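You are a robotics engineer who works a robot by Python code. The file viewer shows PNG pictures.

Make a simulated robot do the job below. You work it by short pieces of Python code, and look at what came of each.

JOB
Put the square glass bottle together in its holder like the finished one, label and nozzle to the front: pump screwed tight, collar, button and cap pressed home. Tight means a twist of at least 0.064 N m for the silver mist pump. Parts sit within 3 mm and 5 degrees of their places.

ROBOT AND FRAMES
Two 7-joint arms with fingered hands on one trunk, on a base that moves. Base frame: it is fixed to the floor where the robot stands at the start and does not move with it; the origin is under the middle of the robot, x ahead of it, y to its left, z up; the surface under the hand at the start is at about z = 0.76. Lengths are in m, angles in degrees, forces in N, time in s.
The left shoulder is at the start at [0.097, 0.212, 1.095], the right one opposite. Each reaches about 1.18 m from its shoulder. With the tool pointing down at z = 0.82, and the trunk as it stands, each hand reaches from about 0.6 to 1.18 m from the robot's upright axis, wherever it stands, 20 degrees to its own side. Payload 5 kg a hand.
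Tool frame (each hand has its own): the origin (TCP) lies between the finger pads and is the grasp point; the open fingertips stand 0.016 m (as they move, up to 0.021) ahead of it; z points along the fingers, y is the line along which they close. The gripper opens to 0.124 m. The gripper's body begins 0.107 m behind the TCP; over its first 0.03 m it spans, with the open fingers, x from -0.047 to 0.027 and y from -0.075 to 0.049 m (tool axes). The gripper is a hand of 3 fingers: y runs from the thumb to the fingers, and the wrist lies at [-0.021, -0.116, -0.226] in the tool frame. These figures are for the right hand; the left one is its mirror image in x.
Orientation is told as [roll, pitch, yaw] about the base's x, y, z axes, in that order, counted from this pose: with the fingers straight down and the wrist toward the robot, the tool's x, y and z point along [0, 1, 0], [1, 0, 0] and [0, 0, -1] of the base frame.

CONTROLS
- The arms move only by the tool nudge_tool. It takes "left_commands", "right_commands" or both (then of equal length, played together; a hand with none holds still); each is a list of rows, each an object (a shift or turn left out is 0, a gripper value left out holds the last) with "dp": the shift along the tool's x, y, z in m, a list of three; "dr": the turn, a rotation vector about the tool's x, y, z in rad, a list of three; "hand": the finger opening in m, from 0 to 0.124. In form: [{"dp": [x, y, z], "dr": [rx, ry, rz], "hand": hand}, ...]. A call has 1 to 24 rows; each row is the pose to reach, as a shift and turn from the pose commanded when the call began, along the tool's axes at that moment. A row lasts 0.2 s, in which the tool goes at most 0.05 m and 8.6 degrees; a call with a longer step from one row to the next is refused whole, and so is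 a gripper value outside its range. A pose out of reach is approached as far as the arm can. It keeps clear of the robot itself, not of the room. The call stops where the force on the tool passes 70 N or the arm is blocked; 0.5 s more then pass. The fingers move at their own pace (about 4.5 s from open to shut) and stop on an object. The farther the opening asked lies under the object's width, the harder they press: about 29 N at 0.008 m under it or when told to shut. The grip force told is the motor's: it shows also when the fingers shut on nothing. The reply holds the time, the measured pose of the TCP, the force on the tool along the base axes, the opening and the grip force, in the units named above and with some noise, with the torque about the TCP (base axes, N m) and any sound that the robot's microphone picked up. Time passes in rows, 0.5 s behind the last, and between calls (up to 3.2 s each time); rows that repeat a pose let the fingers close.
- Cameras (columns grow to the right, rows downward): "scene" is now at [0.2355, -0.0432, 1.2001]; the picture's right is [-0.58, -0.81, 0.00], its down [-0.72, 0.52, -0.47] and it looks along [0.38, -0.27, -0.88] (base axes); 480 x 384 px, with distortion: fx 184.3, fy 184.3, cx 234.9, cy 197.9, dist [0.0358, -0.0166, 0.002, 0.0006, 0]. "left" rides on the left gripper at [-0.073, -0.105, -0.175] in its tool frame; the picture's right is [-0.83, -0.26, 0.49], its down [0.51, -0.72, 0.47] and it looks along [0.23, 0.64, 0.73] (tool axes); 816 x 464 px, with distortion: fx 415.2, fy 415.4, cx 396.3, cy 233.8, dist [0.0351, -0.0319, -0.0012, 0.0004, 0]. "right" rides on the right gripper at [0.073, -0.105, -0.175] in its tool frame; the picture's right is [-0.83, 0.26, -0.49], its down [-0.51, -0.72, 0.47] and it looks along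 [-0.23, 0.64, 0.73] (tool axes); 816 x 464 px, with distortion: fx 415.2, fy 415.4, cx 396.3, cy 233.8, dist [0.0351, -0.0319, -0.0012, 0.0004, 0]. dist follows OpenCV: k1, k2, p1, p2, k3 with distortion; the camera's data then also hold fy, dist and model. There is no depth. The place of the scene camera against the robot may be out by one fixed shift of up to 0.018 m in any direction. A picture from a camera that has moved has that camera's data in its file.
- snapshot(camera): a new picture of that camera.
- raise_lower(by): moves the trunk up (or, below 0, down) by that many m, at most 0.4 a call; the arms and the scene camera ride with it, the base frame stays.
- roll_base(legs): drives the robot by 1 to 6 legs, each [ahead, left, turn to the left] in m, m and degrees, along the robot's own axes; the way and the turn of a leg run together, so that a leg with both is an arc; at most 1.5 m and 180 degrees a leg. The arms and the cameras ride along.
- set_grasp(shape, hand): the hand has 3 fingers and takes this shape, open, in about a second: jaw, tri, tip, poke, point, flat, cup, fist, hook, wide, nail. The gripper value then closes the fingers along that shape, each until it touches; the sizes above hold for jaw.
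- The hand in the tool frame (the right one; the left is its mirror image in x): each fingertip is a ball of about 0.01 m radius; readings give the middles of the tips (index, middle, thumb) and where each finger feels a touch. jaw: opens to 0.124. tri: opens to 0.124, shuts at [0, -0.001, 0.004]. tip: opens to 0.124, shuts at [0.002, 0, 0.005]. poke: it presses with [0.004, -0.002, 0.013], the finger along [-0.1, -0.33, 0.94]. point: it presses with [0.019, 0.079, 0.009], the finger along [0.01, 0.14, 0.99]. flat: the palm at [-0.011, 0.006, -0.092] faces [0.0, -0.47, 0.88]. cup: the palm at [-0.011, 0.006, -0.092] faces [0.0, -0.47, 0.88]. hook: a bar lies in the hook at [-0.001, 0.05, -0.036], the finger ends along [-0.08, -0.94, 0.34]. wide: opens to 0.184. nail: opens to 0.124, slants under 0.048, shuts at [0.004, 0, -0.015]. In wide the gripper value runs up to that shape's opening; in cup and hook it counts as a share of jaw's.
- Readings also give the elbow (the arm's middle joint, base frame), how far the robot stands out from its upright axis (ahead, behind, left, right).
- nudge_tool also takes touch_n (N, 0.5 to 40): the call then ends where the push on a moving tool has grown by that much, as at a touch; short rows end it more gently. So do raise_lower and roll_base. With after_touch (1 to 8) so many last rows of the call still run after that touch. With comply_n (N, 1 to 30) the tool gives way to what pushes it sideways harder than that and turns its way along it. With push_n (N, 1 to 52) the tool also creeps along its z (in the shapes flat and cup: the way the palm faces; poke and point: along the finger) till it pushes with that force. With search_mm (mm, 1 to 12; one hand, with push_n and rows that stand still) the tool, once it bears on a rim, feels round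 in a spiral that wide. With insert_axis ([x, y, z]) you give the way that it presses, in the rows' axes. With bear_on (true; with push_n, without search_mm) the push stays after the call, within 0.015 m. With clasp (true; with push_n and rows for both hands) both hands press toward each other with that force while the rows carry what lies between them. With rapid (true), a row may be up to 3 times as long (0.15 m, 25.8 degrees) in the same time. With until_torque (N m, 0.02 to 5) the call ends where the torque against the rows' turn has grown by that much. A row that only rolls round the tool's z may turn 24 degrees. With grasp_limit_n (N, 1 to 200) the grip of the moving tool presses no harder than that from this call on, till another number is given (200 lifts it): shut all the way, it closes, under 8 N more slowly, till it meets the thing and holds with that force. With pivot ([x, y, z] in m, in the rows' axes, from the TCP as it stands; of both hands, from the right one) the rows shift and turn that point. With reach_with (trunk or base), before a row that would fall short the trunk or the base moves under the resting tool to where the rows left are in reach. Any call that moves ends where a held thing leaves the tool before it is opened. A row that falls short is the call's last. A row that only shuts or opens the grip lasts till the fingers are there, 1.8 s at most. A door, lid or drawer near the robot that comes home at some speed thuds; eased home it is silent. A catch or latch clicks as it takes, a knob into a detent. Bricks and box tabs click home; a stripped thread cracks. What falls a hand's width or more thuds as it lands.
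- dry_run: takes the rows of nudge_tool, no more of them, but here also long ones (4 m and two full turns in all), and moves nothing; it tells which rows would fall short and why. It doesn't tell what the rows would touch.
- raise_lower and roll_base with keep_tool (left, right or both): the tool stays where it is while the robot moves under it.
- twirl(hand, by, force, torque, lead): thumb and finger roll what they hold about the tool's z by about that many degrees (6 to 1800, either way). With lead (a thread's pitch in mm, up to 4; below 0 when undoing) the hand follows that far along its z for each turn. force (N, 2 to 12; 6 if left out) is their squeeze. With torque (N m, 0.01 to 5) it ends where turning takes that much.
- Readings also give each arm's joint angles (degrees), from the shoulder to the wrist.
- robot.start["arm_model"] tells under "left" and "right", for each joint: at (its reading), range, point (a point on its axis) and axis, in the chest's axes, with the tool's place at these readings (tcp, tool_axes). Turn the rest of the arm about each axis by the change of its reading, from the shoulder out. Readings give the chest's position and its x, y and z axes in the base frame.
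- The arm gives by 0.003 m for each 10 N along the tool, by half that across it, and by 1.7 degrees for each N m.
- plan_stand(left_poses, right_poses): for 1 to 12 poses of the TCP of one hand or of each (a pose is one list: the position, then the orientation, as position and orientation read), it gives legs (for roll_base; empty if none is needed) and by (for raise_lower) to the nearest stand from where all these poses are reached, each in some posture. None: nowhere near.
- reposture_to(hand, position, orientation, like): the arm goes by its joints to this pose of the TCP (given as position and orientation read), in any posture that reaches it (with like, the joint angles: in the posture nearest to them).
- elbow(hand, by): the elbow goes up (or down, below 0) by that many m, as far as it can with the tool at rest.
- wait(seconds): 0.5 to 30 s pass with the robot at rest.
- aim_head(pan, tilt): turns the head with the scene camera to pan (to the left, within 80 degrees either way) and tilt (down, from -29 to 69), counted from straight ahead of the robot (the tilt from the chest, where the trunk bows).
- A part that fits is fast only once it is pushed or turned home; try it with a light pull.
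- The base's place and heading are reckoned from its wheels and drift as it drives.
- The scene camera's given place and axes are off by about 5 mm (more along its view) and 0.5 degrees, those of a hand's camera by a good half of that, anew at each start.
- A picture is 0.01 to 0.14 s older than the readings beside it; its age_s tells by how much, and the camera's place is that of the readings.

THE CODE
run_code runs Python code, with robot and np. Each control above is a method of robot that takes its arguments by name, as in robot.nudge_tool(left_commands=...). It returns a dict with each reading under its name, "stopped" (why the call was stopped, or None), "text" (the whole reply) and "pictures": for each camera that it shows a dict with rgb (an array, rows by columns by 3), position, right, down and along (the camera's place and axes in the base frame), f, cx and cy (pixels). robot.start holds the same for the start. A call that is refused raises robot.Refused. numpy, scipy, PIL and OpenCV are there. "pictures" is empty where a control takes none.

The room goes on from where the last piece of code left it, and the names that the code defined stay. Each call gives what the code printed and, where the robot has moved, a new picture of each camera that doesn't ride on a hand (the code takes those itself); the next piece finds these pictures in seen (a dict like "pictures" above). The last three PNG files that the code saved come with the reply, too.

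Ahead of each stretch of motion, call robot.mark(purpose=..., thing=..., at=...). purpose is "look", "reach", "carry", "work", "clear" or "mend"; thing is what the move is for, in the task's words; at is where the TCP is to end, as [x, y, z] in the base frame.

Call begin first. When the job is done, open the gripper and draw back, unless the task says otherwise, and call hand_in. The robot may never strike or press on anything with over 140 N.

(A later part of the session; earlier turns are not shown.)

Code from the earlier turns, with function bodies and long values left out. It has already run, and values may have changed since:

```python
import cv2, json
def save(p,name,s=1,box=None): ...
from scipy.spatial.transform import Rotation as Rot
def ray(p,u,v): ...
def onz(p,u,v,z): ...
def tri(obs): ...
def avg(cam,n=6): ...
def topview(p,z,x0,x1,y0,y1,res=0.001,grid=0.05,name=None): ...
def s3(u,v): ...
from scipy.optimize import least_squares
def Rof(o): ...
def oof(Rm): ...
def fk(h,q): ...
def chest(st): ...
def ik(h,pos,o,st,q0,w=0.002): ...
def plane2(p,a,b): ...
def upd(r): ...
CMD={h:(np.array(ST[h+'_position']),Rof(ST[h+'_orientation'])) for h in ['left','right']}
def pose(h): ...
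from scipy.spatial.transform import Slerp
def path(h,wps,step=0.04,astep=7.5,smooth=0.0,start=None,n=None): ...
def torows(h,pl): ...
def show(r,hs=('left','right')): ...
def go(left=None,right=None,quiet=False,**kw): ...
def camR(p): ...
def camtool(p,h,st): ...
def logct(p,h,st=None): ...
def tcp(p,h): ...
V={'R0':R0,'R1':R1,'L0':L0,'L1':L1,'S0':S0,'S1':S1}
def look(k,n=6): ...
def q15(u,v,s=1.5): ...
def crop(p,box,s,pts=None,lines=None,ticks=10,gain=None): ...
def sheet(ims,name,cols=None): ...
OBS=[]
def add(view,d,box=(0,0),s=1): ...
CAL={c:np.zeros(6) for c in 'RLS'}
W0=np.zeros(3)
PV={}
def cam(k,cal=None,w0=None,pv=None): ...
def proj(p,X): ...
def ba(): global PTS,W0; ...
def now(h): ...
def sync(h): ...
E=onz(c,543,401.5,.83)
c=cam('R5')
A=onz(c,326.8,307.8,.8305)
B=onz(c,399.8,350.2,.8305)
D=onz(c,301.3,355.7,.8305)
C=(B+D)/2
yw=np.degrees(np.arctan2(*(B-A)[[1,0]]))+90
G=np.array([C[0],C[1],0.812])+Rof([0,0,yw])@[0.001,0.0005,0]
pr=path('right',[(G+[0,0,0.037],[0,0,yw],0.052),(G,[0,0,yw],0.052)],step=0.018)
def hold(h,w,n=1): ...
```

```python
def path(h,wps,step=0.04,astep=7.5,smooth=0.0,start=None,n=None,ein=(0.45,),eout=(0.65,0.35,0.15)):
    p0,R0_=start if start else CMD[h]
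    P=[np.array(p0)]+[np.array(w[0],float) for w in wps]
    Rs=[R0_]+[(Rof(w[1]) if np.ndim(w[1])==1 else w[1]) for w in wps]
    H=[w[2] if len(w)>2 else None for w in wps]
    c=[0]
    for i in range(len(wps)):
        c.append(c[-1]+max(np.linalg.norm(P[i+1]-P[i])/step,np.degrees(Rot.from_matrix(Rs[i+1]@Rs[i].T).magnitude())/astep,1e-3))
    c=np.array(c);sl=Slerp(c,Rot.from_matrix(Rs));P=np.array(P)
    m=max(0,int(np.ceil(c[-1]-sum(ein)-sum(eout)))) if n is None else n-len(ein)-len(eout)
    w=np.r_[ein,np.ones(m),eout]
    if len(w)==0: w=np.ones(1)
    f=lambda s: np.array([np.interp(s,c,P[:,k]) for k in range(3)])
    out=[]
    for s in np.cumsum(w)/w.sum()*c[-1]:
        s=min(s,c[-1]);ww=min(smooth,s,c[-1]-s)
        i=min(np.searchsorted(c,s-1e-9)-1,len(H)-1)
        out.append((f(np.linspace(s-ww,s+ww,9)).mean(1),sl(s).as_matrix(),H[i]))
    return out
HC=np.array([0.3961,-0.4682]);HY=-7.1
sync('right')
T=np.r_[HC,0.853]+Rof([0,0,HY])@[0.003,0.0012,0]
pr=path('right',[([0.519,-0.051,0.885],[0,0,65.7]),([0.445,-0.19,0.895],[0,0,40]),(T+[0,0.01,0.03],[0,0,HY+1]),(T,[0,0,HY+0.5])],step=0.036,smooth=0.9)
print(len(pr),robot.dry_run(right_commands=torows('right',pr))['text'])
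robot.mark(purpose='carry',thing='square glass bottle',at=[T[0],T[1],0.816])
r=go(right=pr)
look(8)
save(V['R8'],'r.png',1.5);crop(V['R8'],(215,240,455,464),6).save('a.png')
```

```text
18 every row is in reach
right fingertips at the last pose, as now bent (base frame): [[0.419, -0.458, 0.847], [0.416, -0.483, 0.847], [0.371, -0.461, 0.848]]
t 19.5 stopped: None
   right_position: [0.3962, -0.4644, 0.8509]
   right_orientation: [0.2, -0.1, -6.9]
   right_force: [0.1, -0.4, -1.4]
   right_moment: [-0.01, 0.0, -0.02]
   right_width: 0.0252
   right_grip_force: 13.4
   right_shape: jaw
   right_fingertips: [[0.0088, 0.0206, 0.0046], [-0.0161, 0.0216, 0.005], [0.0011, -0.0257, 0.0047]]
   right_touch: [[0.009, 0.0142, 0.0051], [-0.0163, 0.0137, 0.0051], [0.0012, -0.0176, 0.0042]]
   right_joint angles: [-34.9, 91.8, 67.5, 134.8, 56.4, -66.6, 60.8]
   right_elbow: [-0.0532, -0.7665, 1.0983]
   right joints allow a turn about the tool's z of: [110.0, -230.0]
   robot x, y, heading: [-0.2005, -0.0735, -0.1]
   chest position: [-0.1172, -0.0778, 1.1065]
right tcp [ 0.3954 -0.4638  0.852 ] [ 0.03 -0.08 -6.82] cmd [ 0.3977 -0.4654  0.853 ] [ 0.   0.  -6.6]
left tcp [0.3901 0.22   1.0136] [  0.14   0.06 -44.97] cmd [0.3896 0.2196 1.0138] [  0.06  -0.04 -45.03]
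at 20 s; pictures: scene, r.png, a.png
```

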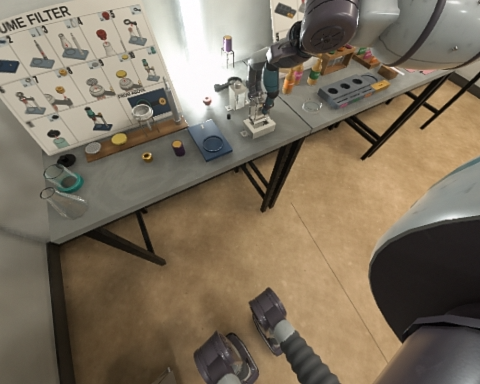

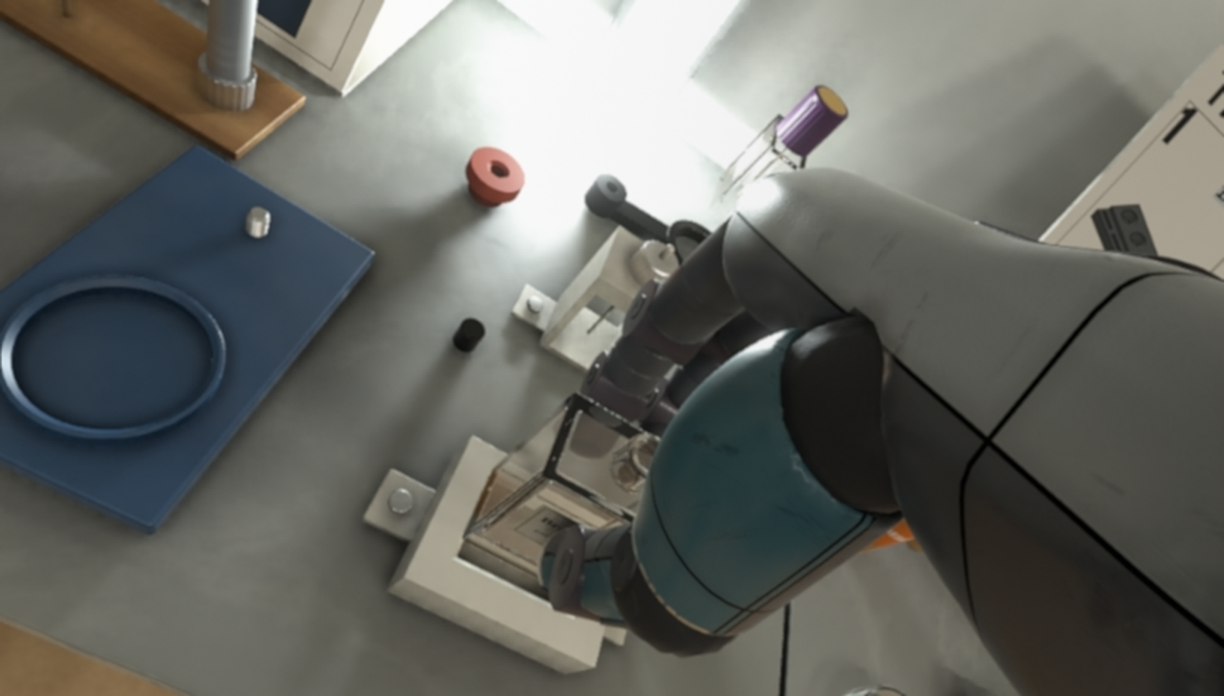

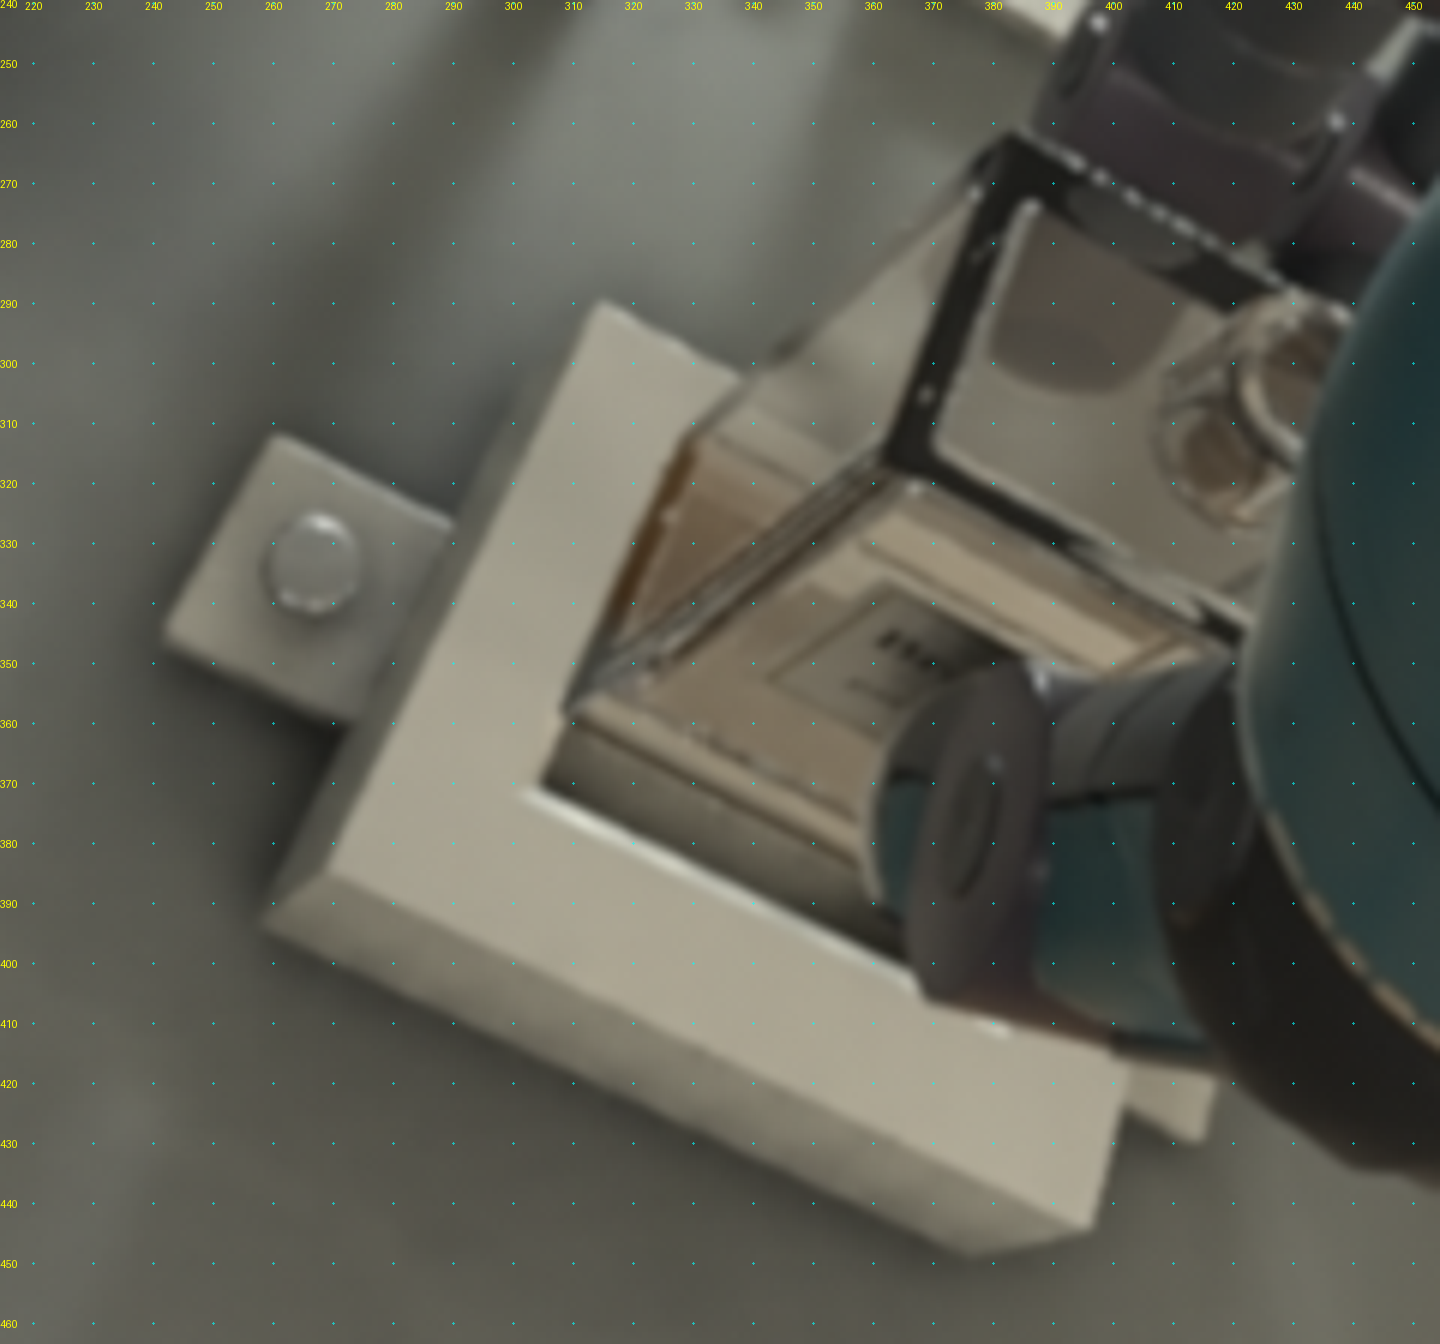

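```python
add('R8',dict(hBL=(314.5,289),hFL=(268.8,384.3),hFR=(396.7,444.3),hbFL=(257.7,393.7),hbFR=(376,449),eLb=(260.3,311),eLf=(241.3,345),eRf=(415,430.3)))
add('R8',dict(pBL=(197,144),pBR=(375,252),pFR=(155,528),red=(499,169),wFR=(235,155),tLb=(526,284),tLf=(512,311),sBL=(620,226),fin=(831,101)),s=1.5)
add('R0',dict(fin=(686,218)),(330,120),8);add('R1',dict(fin=(603,55)),s=1.5)
add('R5',dict(b2A=(326.8,307.8),b2B=(399.8,350.2),b2D=(301.3,355.7),b2bD=(267.7,385),lTL=(306.3,369.5),lBL=(290.8,380.8)))
add('R6',dict(b2A=(383.5,261.3),b2D=(361,316.3),b2bD=(306.7,359.3),lTL=(362.5,335.3),lBL=(338,351.8)))
add('R4',dict(b2B=(604,438),b2D=(519.5,459)))
def ellipse(view,c,r,name=None,mode='dark',span=0.35,n=60,dbg=False):
    """centre of a round rim (dark ridge) or edge near the given rough ellipse; c centre, r=(a,b,angle)"""
    from scipy.ndimage import map_coordinates,gaussian_filter
    im=gaussian_filter(V[view]['rgb'].astype(float),(.6,.6,0));a,b,an=r;c=np.array(c,float)
    for it in range(3):
        pts=[]
        for t in np.linspace(0,2*np.pi,n,endpoint=False):
            e=np.array([[np.cos(an),-np.sin(an)],[np.sin(an),np.cos(an)]])@[a*np.cos(t),b*np.sin(t)]
            ks=np.linspace(1-span,1+span,81);q=c+ks[:,None]*e
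            pr=np.stack([map_coordinates(im[...,k],[q[:,1],q[:,0]],order=1) for k in range(3)],1)
            pr=gaussian_filter(pr,(3,0))
            sc=-pr.sum(1) if mode=='dark' else np.linalg.norm(np.gradient(pr,axis=0),axis=1)
            pts.append(q[np.argmax(sc)])
        pts=np.array(pts,np.float32);keep=np.ones(len(pts),bool)
        for j in range(4):
            (cx,cy),(A,B),AN=cv2.fitEllipse(pts[keep]);c=np.array([cx,cy]);a,b,an=A/2,B/2,np.radians(AN)
            l=(pts-c)@np.array([[np.cos(an),-np.sin(an)],[np.sin(an),np.cos(an)]]);d=abs(np.hypot(l[:,0]/a,l[:,1]/b)-1)
            keep=d<=np.percentile(d,75)
        span*=0.6
    if name:
        OBS[:]=[o for o in OBS if not(o[0]==view and o[1]==name)];OBS.append((view,name,*c))
    print(view,name,c.round(2),round(a,2),round(b,2));return c
ellipse('R3',q15(521,299),(19,15,0.8),'flask');ellipse('R4',q15(611,226),(25,16,0.75),'flask');ellipse('R5',q15(361,162),(24,15,0.4),'flask');ellipse('R6',q15(400,35),(28,16,0.5),'flask')
ellipse('L2',q15(735,364),(13.5,11,-0.6),'flask');ellipse('L2',q15(651,349),(19,15,-0.7),'beaker',span=.2);ellipse('R5',q15(521,267),(28,21,0.6),'beaker',span=.2);ellipse('R6',q15(580,180),(33,23,0.6),'beaker',span=.2)
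add('R5',dict(tablec=(243,146),wFL=(564,425)),s=1.5);add('R6',dict(tablec=(246,50)),s=1.5);add('R4',dict(tablec=(415,196)),s=1.5);add('L2',dict(wFL=(300,880)),(400,100),8)
ba()
for n,x in PTS.items(): print(n,x)
```

```text
R3 flask [347.03 199.35] 15.11 20.34
R4 flask [406.7  151.09] 15.36 24.4
R5 flask [240.2  107.63] 14.72 23.17
R6 flask [263.89  20.78] 15.92 31.85
L2 flask [489.45 242.58] 11.78 13.35
L2 beaker [429.59 232.94] 14.38 22.03
R5 beaker [346.93 177.96] 20.31 28.48
R6 beaker [386.92 119.86] 20.13 33.76
cal [-0.0006 -0.0021  0.0018  0.0001  0.0003  0.0012  0.0008  0.0011 -0.0024
  0.0015  0.0002 -0.0003 -0.001   0.0015  0.0027] 
sd [0.0014 0.0016 0.0018 0.0023 0.002  0.0018 0.0018 0.0017 0.002  0.0023
 0.003  0.002  0.0009 0.0009 0.0013] rms 0.4107266310784252
{'L1': array([-0.0002,  0.    ,  0.    ,  0.0001,  0.0003, -0.0001]), 'L2': array([ 0.0001, -0.0001,  0.    , -0.0003, -0.0002,  0.0001]), 'R0': array([-0.    ,  0.    ,  0.0002,  0.0004,  0.0002,  0.    ]), 'R1': array([-0.0006,  0.0001, -0.0001, -0.0001,  0.0006, -0.    ]), 'R2': array([ 0.0008, -0.0004,  0.0002, -0.0002, -0.0012, -0.0001]), 'R3': array([ 0.0002,  0.0008,  0.0002,  0.0006, -0.0003, -0.0001]), 'R4': array([-0.0006, -0.0007,  0.0003,  0.0005,  0.0004, -0.0007]), 'R5': array([-0.0006,  0.    , -0.    , -0.0004,  0.0004,  0.0011]), 'R6': array([ 0.0014,  0.    , -0.0007, -0.0007, -0.0003, -0.0001]), 'R8': array([ 0.0001,  0.0003, -0.0002,  0.0001, -0.0001,  0.    ])}
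b2A [ 0.5056 -0.0248  0.8292]
b2B [ 0.5525 -0.0469  0.8311]
b2D [ 0.4913 -0.0536  0.83  ]
b2bD [ 0.4927 -0.0537  0.756 ]
bA [0.4301 0.0323 0.8327]
bB [0.478  0.0134 0.831 ]
bC [ 0.4654 -0.0155  0.8314]
bD [0.4184 0.0041 0.8309]
beaker [0.5252 0.0864 0.8184]
cap [ 0.4526 -0.2064  0.7975]
collar [ 0.4839 -0.1181  0.7768]
eLb [ 0.4139 -0.4053  0.764 ]
eLf [ 0.3901 -0.4025  0.7636]
eRb [ 0.3978 -0.5319  0.7651]
eRf [ 0.3739 -0.5288  0.7654]
fin [ 0.7288 -0.5783  0.8705]
flask [0.4395 0.0964 0.8449]
hBL [ 0.4313 -0.4295  0.7863]
hBR [ 0.4207 -0.5128  0.7863]
hFL [ 0.3672 -0.4218  0.7863]
hFR [ 0.3565 -0.5045  0.7878]
hbFL [ 0.3671 -0.4221  0.7613]
hbFR [ 0.3569 -0.5047  0.761 ]
lBL [ 0.4999 -0.0566  0.7838]
lTL [ 0.4997 -0.0568  0.8136]
nut [ 0.4619 -0.5481  0.777 ]
pBL [ 0.5207 -0.2714  0.7729]
pBR [ 0.5095 -0.3588  0.7733]
pFL [ 0.3735 -0.2519  0.7685]
pFR [ 0.3615 -0.3406  0.7735]
red [ 0.5989 -0.3971  0.7817]
sBL [ 0.5505 -0.4599  0.8283]
sBR [ 0.5447 -0.5027  0.8291]
sFL [ 0.5101 -0.4558  0.8288]
sFR [ 0.5019 -0.4978  0.8311]
tLb [ 0.5456 -0.437   0.7631]
tLf [ 0.5224 -0.4342  0.7628]
tRb [ 0.5344 -0.5235  0.7639]
tRf [ 0.5109 -0.5204  0.7635]
tablec [0.3884 0.1689 0.7571]
tube [ 0.5291 -0.4787  0.7668]
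wFL [0.5732 0.0283 0.7653]
wFR [ 0.5342 -0.2828  0.764 ]
ydisc [ 0.5888 -0.079   0.7811]
at 20 s; pictures: none, as the robot has not moved
```

```python
def drop(view,name): OBS[:]=[o for o in OBS if not(o[0]==view and o[1]==name)]
drop('R6','flask');drop('L2','beaker');add('R6',dict(flask=(400,35.5)),s=1.5);add('L2',dict(beaker=(268,1062)),(400,100),8);drop('R8','pFR')
CONS=[]
def same(ax,ns,s=0.0002): CONS.append(lambda P,C:np.array([(P[n][ax]-P[ns[0]][ax])/s for n in ns[1:]]).ravel())
def rect(a,b,c,d=None):
    same(2,[a,b,c]+([d] if d else []))
    CONS.append(lambda P,C:np.array([(P[a]-P[b])@(P[c]-P[b])/np.linalg.norm(P[a]-P[b])/0.0002]))
    if d: CONS.append(lambda P,C:(P[a]+P[c]-P[b]-P[d])[:2]/0.0002)
rect('hBL','hBR','hFR','hFL');rect('bA','bB','bC','bD');rect('b2B','b2A','b2D');rect('sBL','sBR','sFR','sFL');rect('eLb','eRb','eRf','eLf');rect('tLb','tRb','tRf','tLf')
same(2,['bA','b2A']);same(2,['hbFL','hbFR','b2bD','tablec'],0.0005)
for a,b in [('hFL','hbFL'),('hFR','hbFR'),('b2D','b2bD'),('lTL','lBL')]: same(slice(0,2),[a,b])
CONS.append(lambda P,C:np.array([np.linalg.norm(P['bA']-P['bB'])-np.linalg.norm(P['b2A']-P['b2B']),np.linalg.norm(P['bA']-P['bD'])-np.linalg.norm(P['b2A']-P['b2D'])])/0.0002)
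def tooly(P,C):
    t,Rm=T6;return np.array([((Rm.T@((P['b2B']+P['b2D'])/2-t-C['R6'][:3]))[1]+0.0018)/0.0005])
T6=tcp(V['R6'],'right');CONS.append(tooly)
def ba(verbose=True):
    global W0,PTS,PV
    from collections import Counter
    cnt=Counter(o[1] for o in OBS);O=[o for o in OBS if cnt[o[1]]>1]
    names=sorted({o[1] for o in O});views=sorted({o[0] for o in O})
    X0=np.array([tri([(cam(o[0]),o[2],o[3]) for o in O if o[1]==n])[0] for n in names])
    idx={v:[names.index(o[1]) for o in O if o[0]==v] for v in views};uv={v:np.array([o[2:] for o in O if o[0]==v]) for v in views}
    nv=len(views)
    def f(x):
        cal={'R':x[:6],'L':x[6:12],'S':x[15:21]};w=x[12:15];pv=x[21:21+6*nv].reshape(-1,6);X=x[21+6*nv:].reshape(-1,3)
        res=[((proj(cam(v,cal,w,pv[i]),X[idx[v]])-uv[v])/0.4).ravel() for i,v in enumerate(views)]
        sg=np.array([.003]*3+[.005]*3);P=dict(zip(names,X));C=dict(zip(views,pv));C['cal']=cal
        return np.concatenate(res+[x[:6]/sg,x[6:12]/sg,x[15:21]/sg/3,w/[.005,.005,.01],(pv/([.0003]*3+[.0007]*3)).ravel()]+[c(P,C) for c in CONS])
    r=least_squares(f,np.r_[CAL['R'],CAL['L'],W0,CAL['S'],np.zeros(6*nv),X0.ravel()],x_scale=0.001,loss='soft_l1',f_scale=2,max_nfev=25)
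    x=r.x;sd=np.sqrt(np.diag(np.linalg.inv(r.jac.T@r.jac)))
    CAL['R']=x[:6];CAL['L']=x[6:12];W0=x[12:15];CAL['S']=x[15:21];PTS=dict(zip(names,x[21+6*nv:].reshape(-1,3)));PV=dict(zip(views,x[21:21+6*nv].reshape(-1,6)))
    print('cal',x[:21],'\nsd',sd[:21],'rms',np.sqrt(np.mean(r.fun[:2*len(O)]**2))*.4)
    if verbose: print({k:(v[:3]*1000).round(1).tolist() for k,v in PV.items()})
    for o in O:
        e=proj(cam(o[0],pv=PV[o[0]]),PTS[o[1]])[0]-o[2:]
        if np.linalg.norm(e)>1.2: print('big',o[:2],e.round(1))
def cv(k): return cam(k,pv=PV.get(k))
ba()
c6,c8=cv('R6'),cv('R8')
mv=lambda X:camR(c8)@camR(c6).T@(X-c6['position'])+c8['position']
bc=mv((PTS['b2B']+PTS['b2D'])/2);hc=np.mean([PTS[n] for n in('hBL','hBR','hFR','hFL')],0)
ang=lambda d:np.degrees(np.arctan2(d[1],d[0]))
print('bottle',bc,ang(mv(PTS['b2B'])-mv(PTS['b2A']))+90,'bottom',mv(PTS['b2bD']),mv(PTS['b2D']),'size',np.linalg.norm(PTS['b2A']-PTS['b2B']),np.linalg.norm(PTS['b2A']-PTS['b2D']))
print('holder',hc,ang(PTS['hBR']-PTS['hBL']+PTS['hFR']-PTS['hFL'])+90,np.linalg.norm(PTS['hBR']-PTS['hBL']),np.linalg.norm(PTS['hFL']-PTS['hBL']),'table',PTS['hbFL'][2],PTS['b2A'][2])
print(proj(c8,[mv(PTS[n]) for n in('b2A','b2D','b2bD','lTL','lBL')]))
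def boxpts(c,yaw,a,b,z):
    Z=Rot.from_euler('z',yaw,degrees=True).as_matrix();return np.array([Z@[sx*a/2,sy*b/2,0]+[c[0],c[1],z] for sx,sy in((1,1),(1,-1),(-1,-1),(-1,1),(1,1))])
HY=ang(PTS['hBR']-PTS['hBL']+PTS['hFR']-PTS['hFL'])+90
sheet([crop(V['R8'],(280,240,440,420),5,lines=[proj(c8,boxpts(hc,HY,.0315,.0515,z)) for z in(hc[2],mv(PTS['b2bD'])[2],bc[2])]),crop(V['R0'],(55,300,215,464),5,lines=[proj(cv('R0'),boxpts(hc,HY,.0315,.0515,hc[2]))])],'a.png')
print(tcp(V['R8'],'right')[0])
```

```text
cal [-0.0001 -0.0014  0.0018  0.0007 -0.001   0.0043  0.0009  0.0003 -0.0019
  0.0009 -0.0001  0.0007 -0.0012  0.0008  0.0033 -0.     -0.      0.
  0.      0.      0.    ] 
sd [0.0013 0.0013 0.0017 0.002  0.0017 0.0014 0.0017 0.0015 0.0019 0.0022
 0.0028 0.0017 0.0008 0.0008 0.0013 0.009  0.009  0.009  0.015  0.015
 0.015 ] rms 0.3904992607339957
{'L1': [-0.2, 0.0, -0.0], 'L2': [0.1, -0.2, 0.0], 'R0': [-0.0, 0.0, 0.1], 'R1': [-0.8, -0.1, -0.2], 'R2': [0.5, -0.3, 0.2], 'R3': [0.3, 0.4, 0.5], 'R4': [-0.3, -0.7, 0.4], 'R5': [-0.8, 0.2, -0.4], 'R6': [0.6, 0.1, -0.2], 'R8': [0.3, 0.4, -0.4]}
big ('R0', 'hFR') [ 1.5 -0.4]
big ('R0', 'sFR') [ 0.7 -1. ]
big ('L2', 'bA') [-0.2  1.3]
big ('R1', 'wFR') [-2.3  0.7]
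big ('R1', 'red') [ 1.1 -1. ]
big ('R4', 'tablec') [-0.  -2.1]
bottle [ 0.3944 -0.4621  0.8709] -7.442248001705607 bottom [ 0.3821 -0.4345  0.7993] [ 0.3822 -0.4342  0.8707] size 0.05173264049412105 0.0314871954414541
holder [ 0.3939 -0.4672  0.7857] -7.232177794412081 0.08390585941322594 0.06448191680944039 table 0.7595250486121954 0.8310771934882488
[[383.5682 260.9589]
 [361.3309 316.1957]
 [306.7276 359.0702]
 [362.4536 335.2854]
 [338.1312 351.9851]]
[ 0.3954 -0.4638  0.852 ]
at 20 s; pictures: a.png
```

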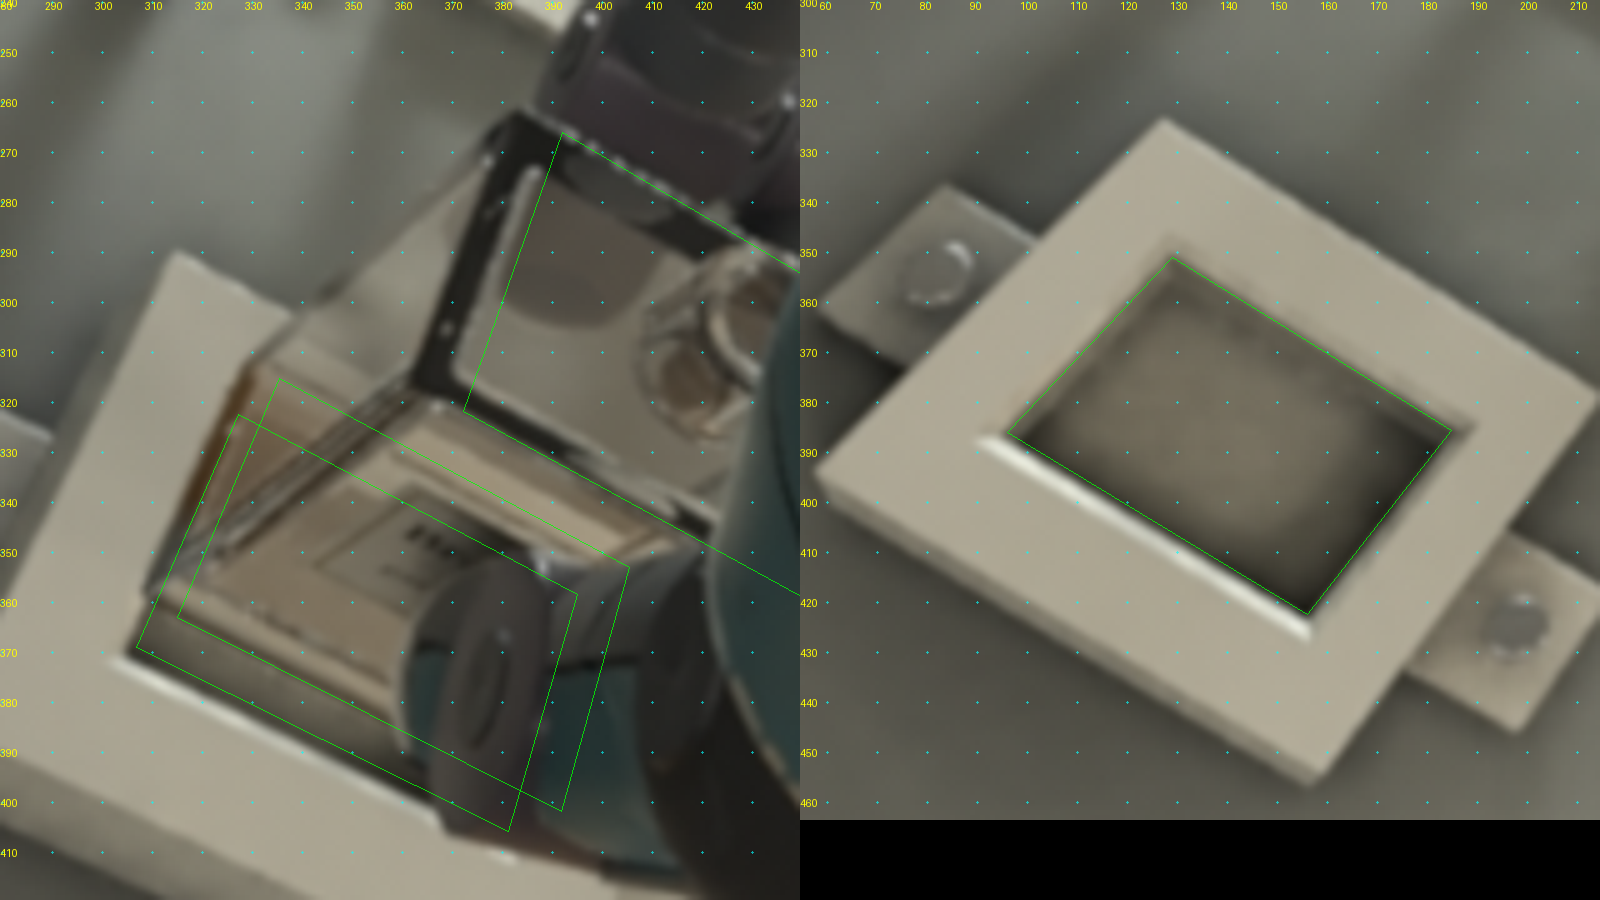

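```python
CMD['right']=(CMD['right'][0]+[-0.0007,0.0002,-0.0002],Rof([0,0,-6.7]))
T=np.array([0.3949,-0.4691,0.8415])
r=go(right=path('right',[(T,[0,0,-6.6])],n=3,ein=(),eout=(0.5,0.2)))
look(9)
c9=cv('R9')
crop(V['R9'],(280,240,440,420),7,lines=[proj(c9,boxpts(hc,HY,.0315,.0515,z)) for z in(0.7993+c9['position'][2]-c8['position'][2],0.8708+c9['position'][2]-c8['position'][2])]+[proj(c9,boxpts(hc,HY,.0645,.0839,hc[2]))]).save('a.png')
```

```text
t 20.6 stopped: None
   right_position: [0.3954, -0.4684, 0.8407]
   right_orientation: [0.2, -0.2, -6.9]
   right_force: [-0.3, 0.4, -1.4]
   right_moment: [-0.01, -0.02, -0.01]
   right_width: 0.0252
   right_grip_force: 14.5
   right_shape: jaw
   right_fingertips: [[0.0088, 0.0206, 0.0046], [-0.0161, 0.0216, 0.005], [0.0011, -0.0257, 0.0047]]
   right_touch: [[0.0087, 0.0139, 0.0053], [-0.016, 0.0131, 0.0053], [0.0005, -0.0178, 0.0043]]
   right_joint angles: [-35.5, 91.1, 66.5, 134.8, 55.1, -65.5, 60.9]
   right_elbow: [-0.057, -0.7687, 1.0935]
   right joints allow a turn about the tool's z of: [110.0, -230.0]
   robot x, y, heading: [-0.2004, -0.0735, -0.1]
   chest position: [-0.1173, -0.0778, 1.1065]
right tcp [ 0.3944 -0.4681  0.8406] [ 0.02 -0.22 -6.86] cmd [ 0.3949 -0.4691  0.8415] [ 0.   0.  -6.6]
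left tcp [0.3901 0.2199 1.0136] [  0.13   0.06 -44.97] cmd [0.3896 0.2196 1.0138] [  0.06  -0.04 -45.03]
at 21 s; pictures: scene, a.png
```

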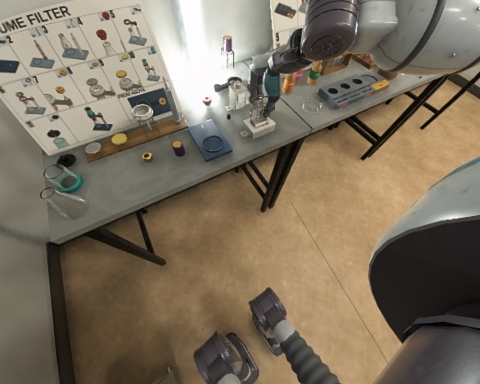

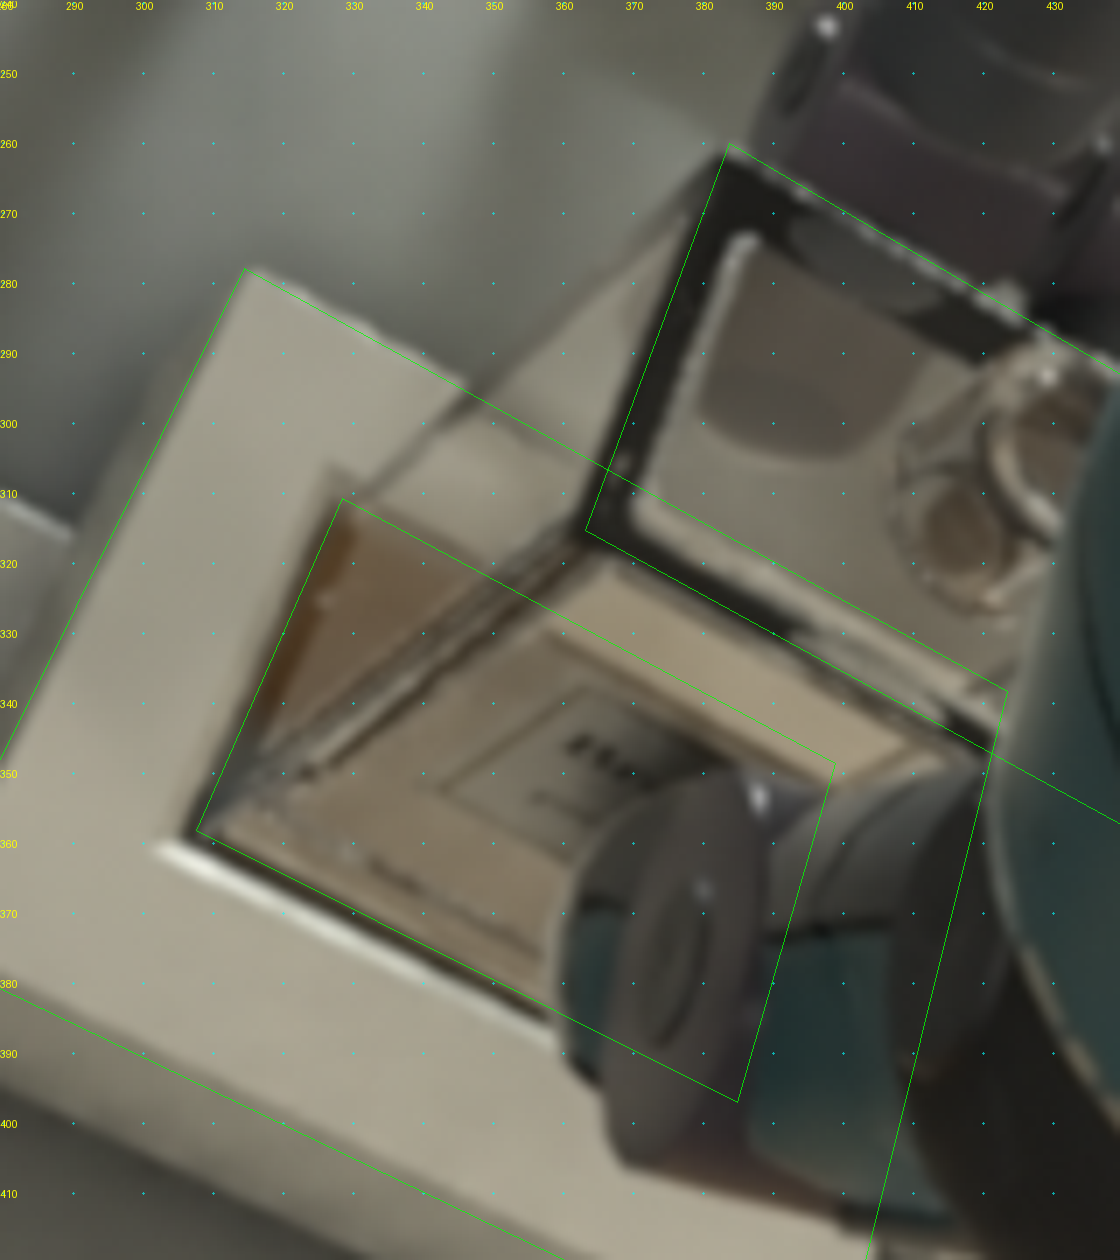

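```python
T=np.array([0.3952,-0.4695,0.809])
r=go(right=path('right',[(np.r_[T[:2],0.838],[0,0,-6.5]),(T,[0,0,-6.5])],step=0.004,ein=(),eout=(0.6,0.6,0.6,0.6)),touch_n=5)
look(10)
crop(V['R10'],(250,220,450,420),6).save('a.png')
```

```text
t 21.9 stopped: stopped in row 4 (right hand): the force on the tool changed by as much as was asked; the commanded pose now lies on the row's line, as far along as the tool got
   right_position: [0.3939, -0.4683, 0.8341]
   right_orientation: [0.1, -0.2, -6.4]
   right_force: [0.5, -0.7, -1.0]
   right_moment: [0.04, 0.0, 0.01]
   right_width: 0.0254
   right_grip_force: 13.5
   right_shape: jaw
   right_fingertips: [[0.0088, 0.0206, 0.0046], [-0.0161, 0.0216, 0.005], [0.0011, -0.0257, 0.0047]]
   right_touch: [[0.0086, 0.0143, 0.0052], [-0.0155, 0.0132, 0.0047], [0.0011, -0.0178, 0.0036]]
   right_joint angles: [-35.6, 91.2, 65.7, 134.5, 54.4, -64.5, 60.7]
   right_elbow: [-0.057, -0.7687, 1.0935]
   right joints allow a turn about the tool's z of: [110.0, -230.0]
   robot x, y, heading: [-0.2005, -0.0735, -0.1]
   chest position: [-0.1174, -0.0777, 1.1065]
   stopped in row 4 (right hand): the force on the tool changed by as much as was asked; the commanded pose now lies on the row's line, as far along as the tool got
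right tcp [ 0.3949 -0.4674  0.8342] [ 0.1  -0.22 -6.4 ] cmd [ 0.3939 -0.4683  0.8341] [ 0.1 -0.2 -6.4]
left tcp [0.3899 0.22   1.0137] [  0.13   0.06 -44.97] cmd [0.3896 0.2196 1.0138] [  0.06  -0.04 -45.03]
at 22 s; pictures: scene, a.png
```

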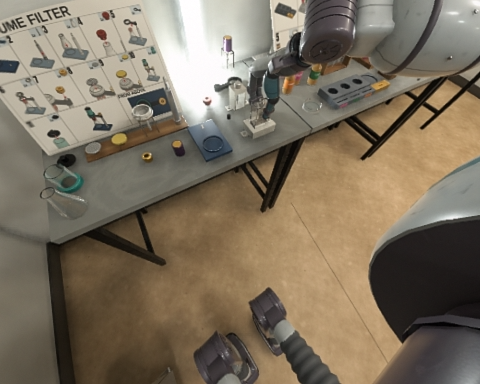

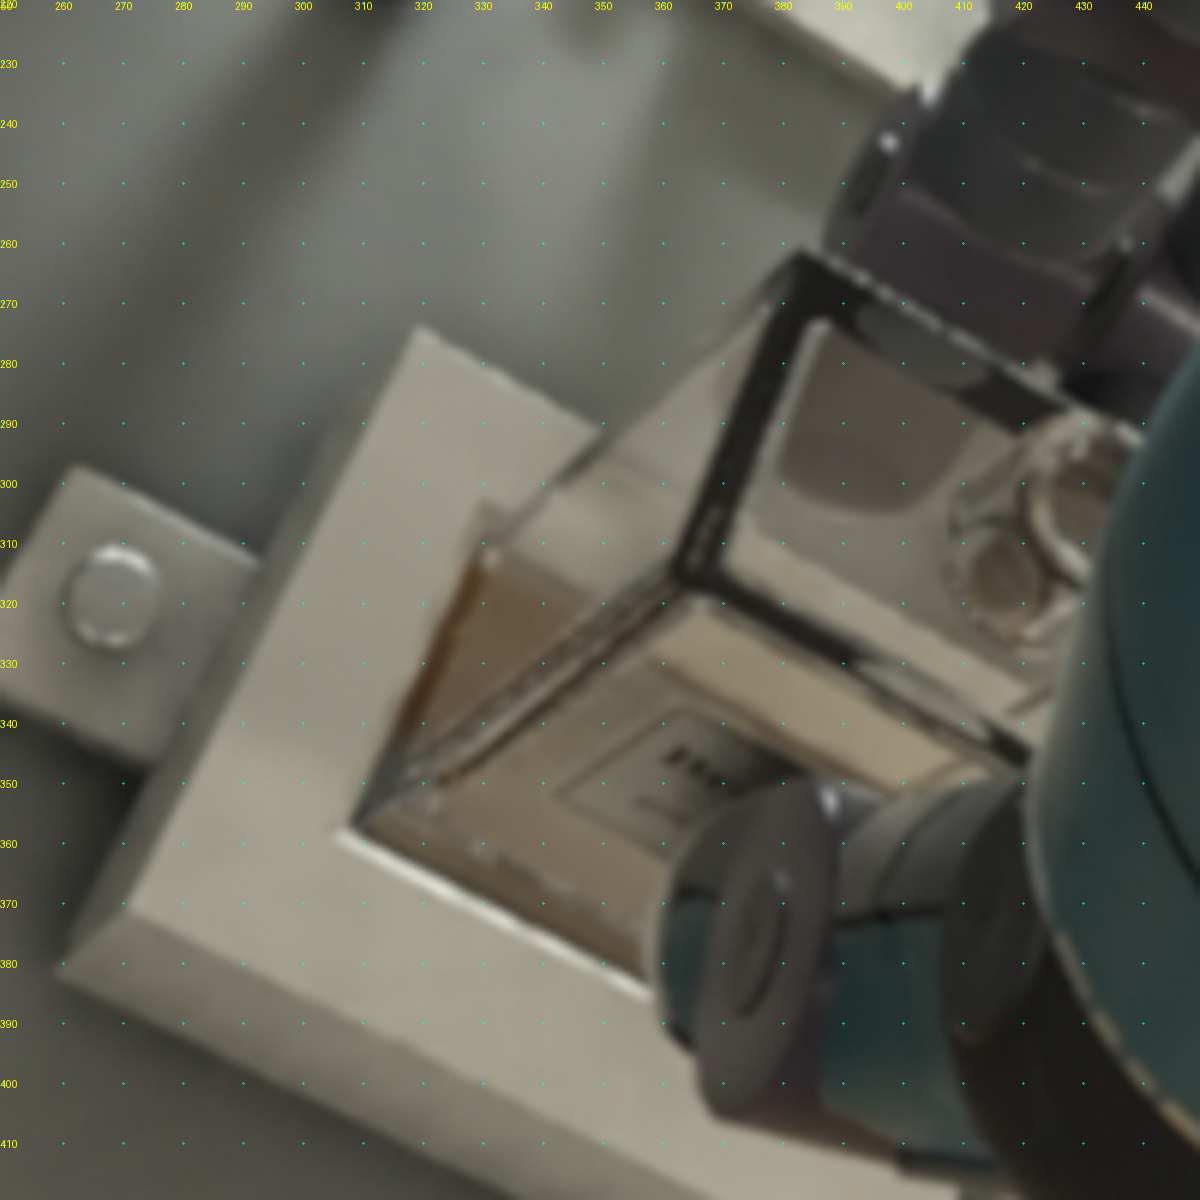

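```python
sync('right');p0=CMD['right'][0]
T=np.array([p0[0],p0[1]-0.0014,0.809])
r=go(right=path('right',[(np.r_[T[:2],0.8325],[0,0,-6.5]),(T,[0,0,-6.5])],step=0.0035,ein=(0.5,),eout=(0.7,0.7,0.7,0.7)),touch_n=6)
look(11)
crop(V['R11'],(250,200,450,420),6).save('a.png')
```

```text
t 24.1 stopped: stopped in row 9 (right hand): the force on the tool changed by as much as was asked; the commanded pose now lies on the row's line, as far along as the tool got
   right_position: [0.3959, -0.47, 0.8173]
   right_orientation: [0.1, -0.2, -6.4]
   right_force: [0.3, 0.1, 2.1]
   right_moment: [0.01, -0.04, -0.03]
   right_width: 0.0253
   right_grip_force: 14.2
   right_shape: jaw
   right_fingertips: [[0.009, 0.0205, 0.0057], [-0.015, 0.0209, 0.005], [0.0011, -0.0257, 0.0047]]
   right_touch: [[0.0082, 0.0141, 0.0054], [-0.0157, 0.0139, 0.0046], [-0.0002, -0.0176, 0.0038]]
   right_joint angles: [-36.3, 91.3, 64.0, 134.1, 52.4, -62.9, 61.6]
   right_elbow: [-0.0556, -0.7685, 1.0943]
   right joints allow a turn about the tool's z of: [110.0, -230.0]
   robot x, y, heading: [-0.2004, -0.0735, -0.1]
   chest position: [-0.1175, -0.0777, 1.1065]
   stopped in row 9 (right hand): the force on the tool changed by as much as was asked; the commanded pose now lies on the row's line, as far along as the tool got
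right tcp [ 0.395  -0.4705  0.8183] [ 0.15 -0.22 -6.39] cmd [ 0.3959 -0.47    0.8173] [ 0.1 -0.2 -6.4]
left tcp [0.3898 0.22   1.0137] [  0.13   0.06 -44.97] cmd [0.3896 0.2196 1.0138] [  0.06  -0.04 -45.03]
at 24 s; pictures: scene, a.png
```

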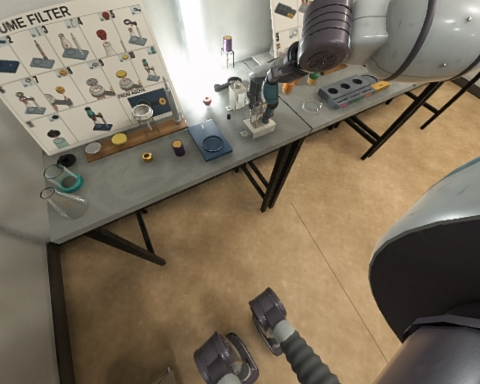

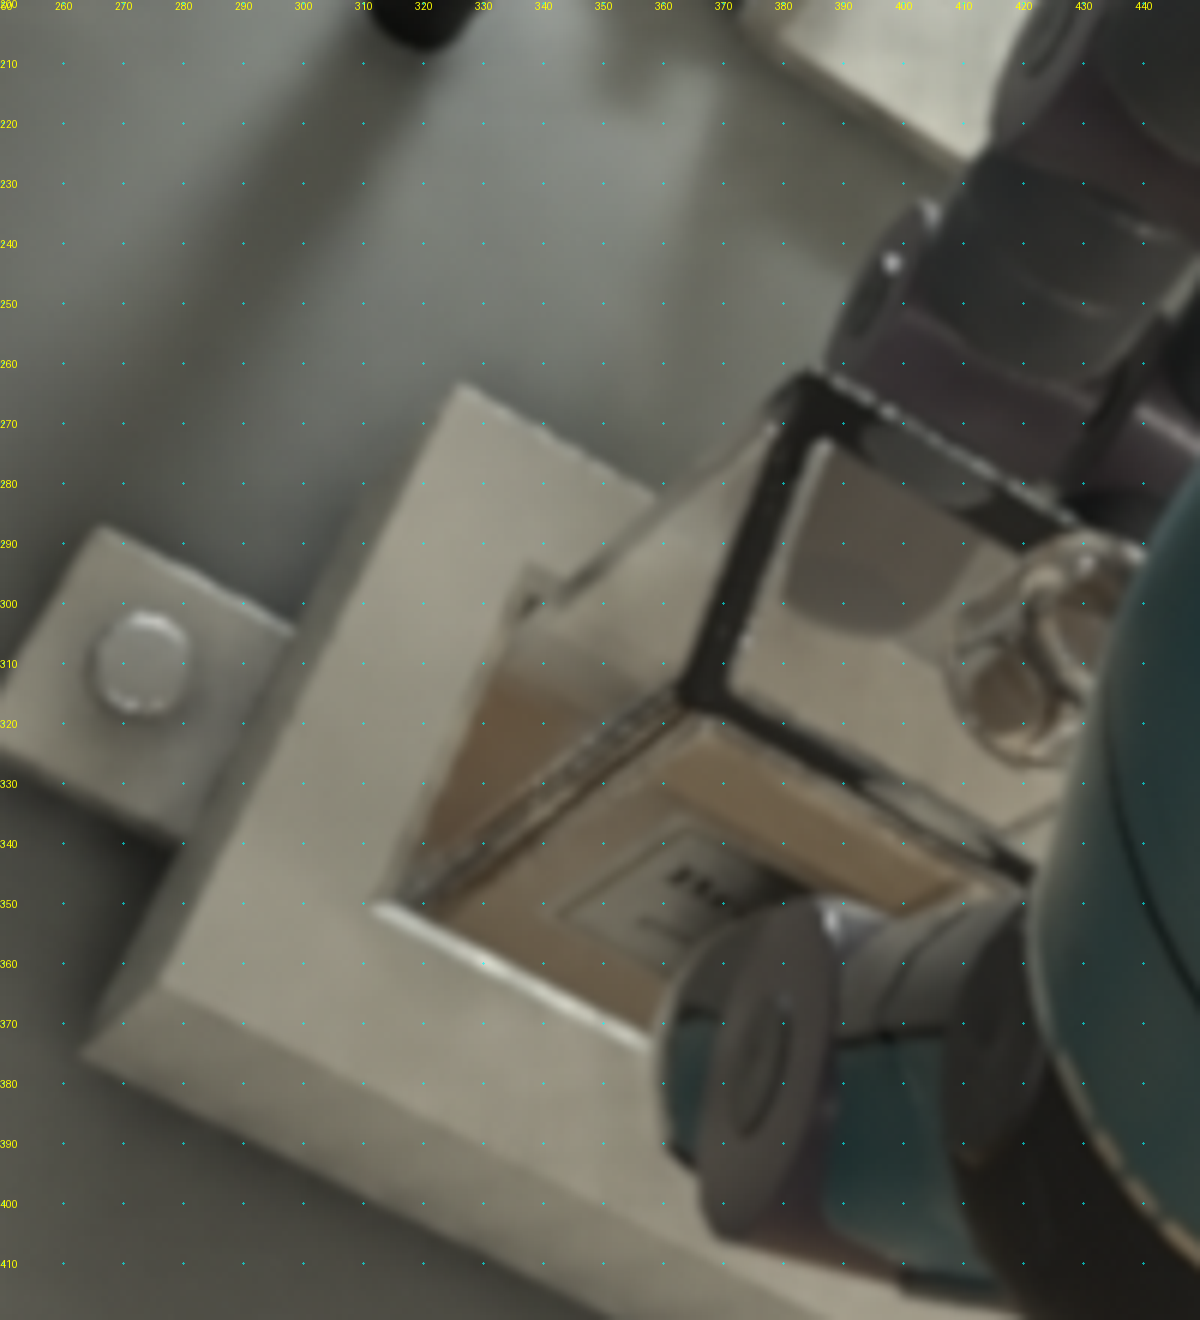

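```python
def circ(c,r,z,n=40): 
    t=np.linspace(0,2*np.pi,n+1);return np.stack([c[0]+r*np.cos(t),c[1]+r*np.sin(t),np.full(n+1,z)],1)
sc=np.mean([PTS[n] for n in('sBL','sBR','sFR','sFL')],0);print(sc,np.mean([PTS[n] for n in('tLb','tRb','tRf','tLf')],0),PTS['tube'])
def around(k,X,hw,s,lines=(),pts=None,**kw):
    c=cv(k);u,v=proj(c,X)[0].round().astype(int);H,W=V[k]['rgb'].shape[:2]
    u=int(np.clip(u,hw,W-hw));v=int(np.clip(v,hw,H-hw))
    return crop(V[k],(u-hw,v-hw,u+hw,v+hw),s,lines=[proj(c,l) for l in lines],pts=None if pts is None else proj(c,pts),**kw)
around('R1',hc,45,10,[boxpts(hc,HY,.0325,.0525,0.7657)],gain=True).save('a.png')
sheet([around(k,sc+[0,0,0.008],25,14,gain=True,ticks=5) for k in('R0','R1','R2','R8')],'b.png',2)
bt=np.array([0.492,-0.418,0.768])
sheet([around(k,bt,18,14,gain=(0,200,.6),ticks=5) for k in('R0','R1','R2','R8','R10','R11')],'c.png',3)
```

```text
[ 0.5276 -0.4792  0.8277] [ 0.5286 -0.4789  0.7622] [ 0.5295 -0.4788  0.7656]
at 24 s; pictures: a.png, b.png, c.png
```

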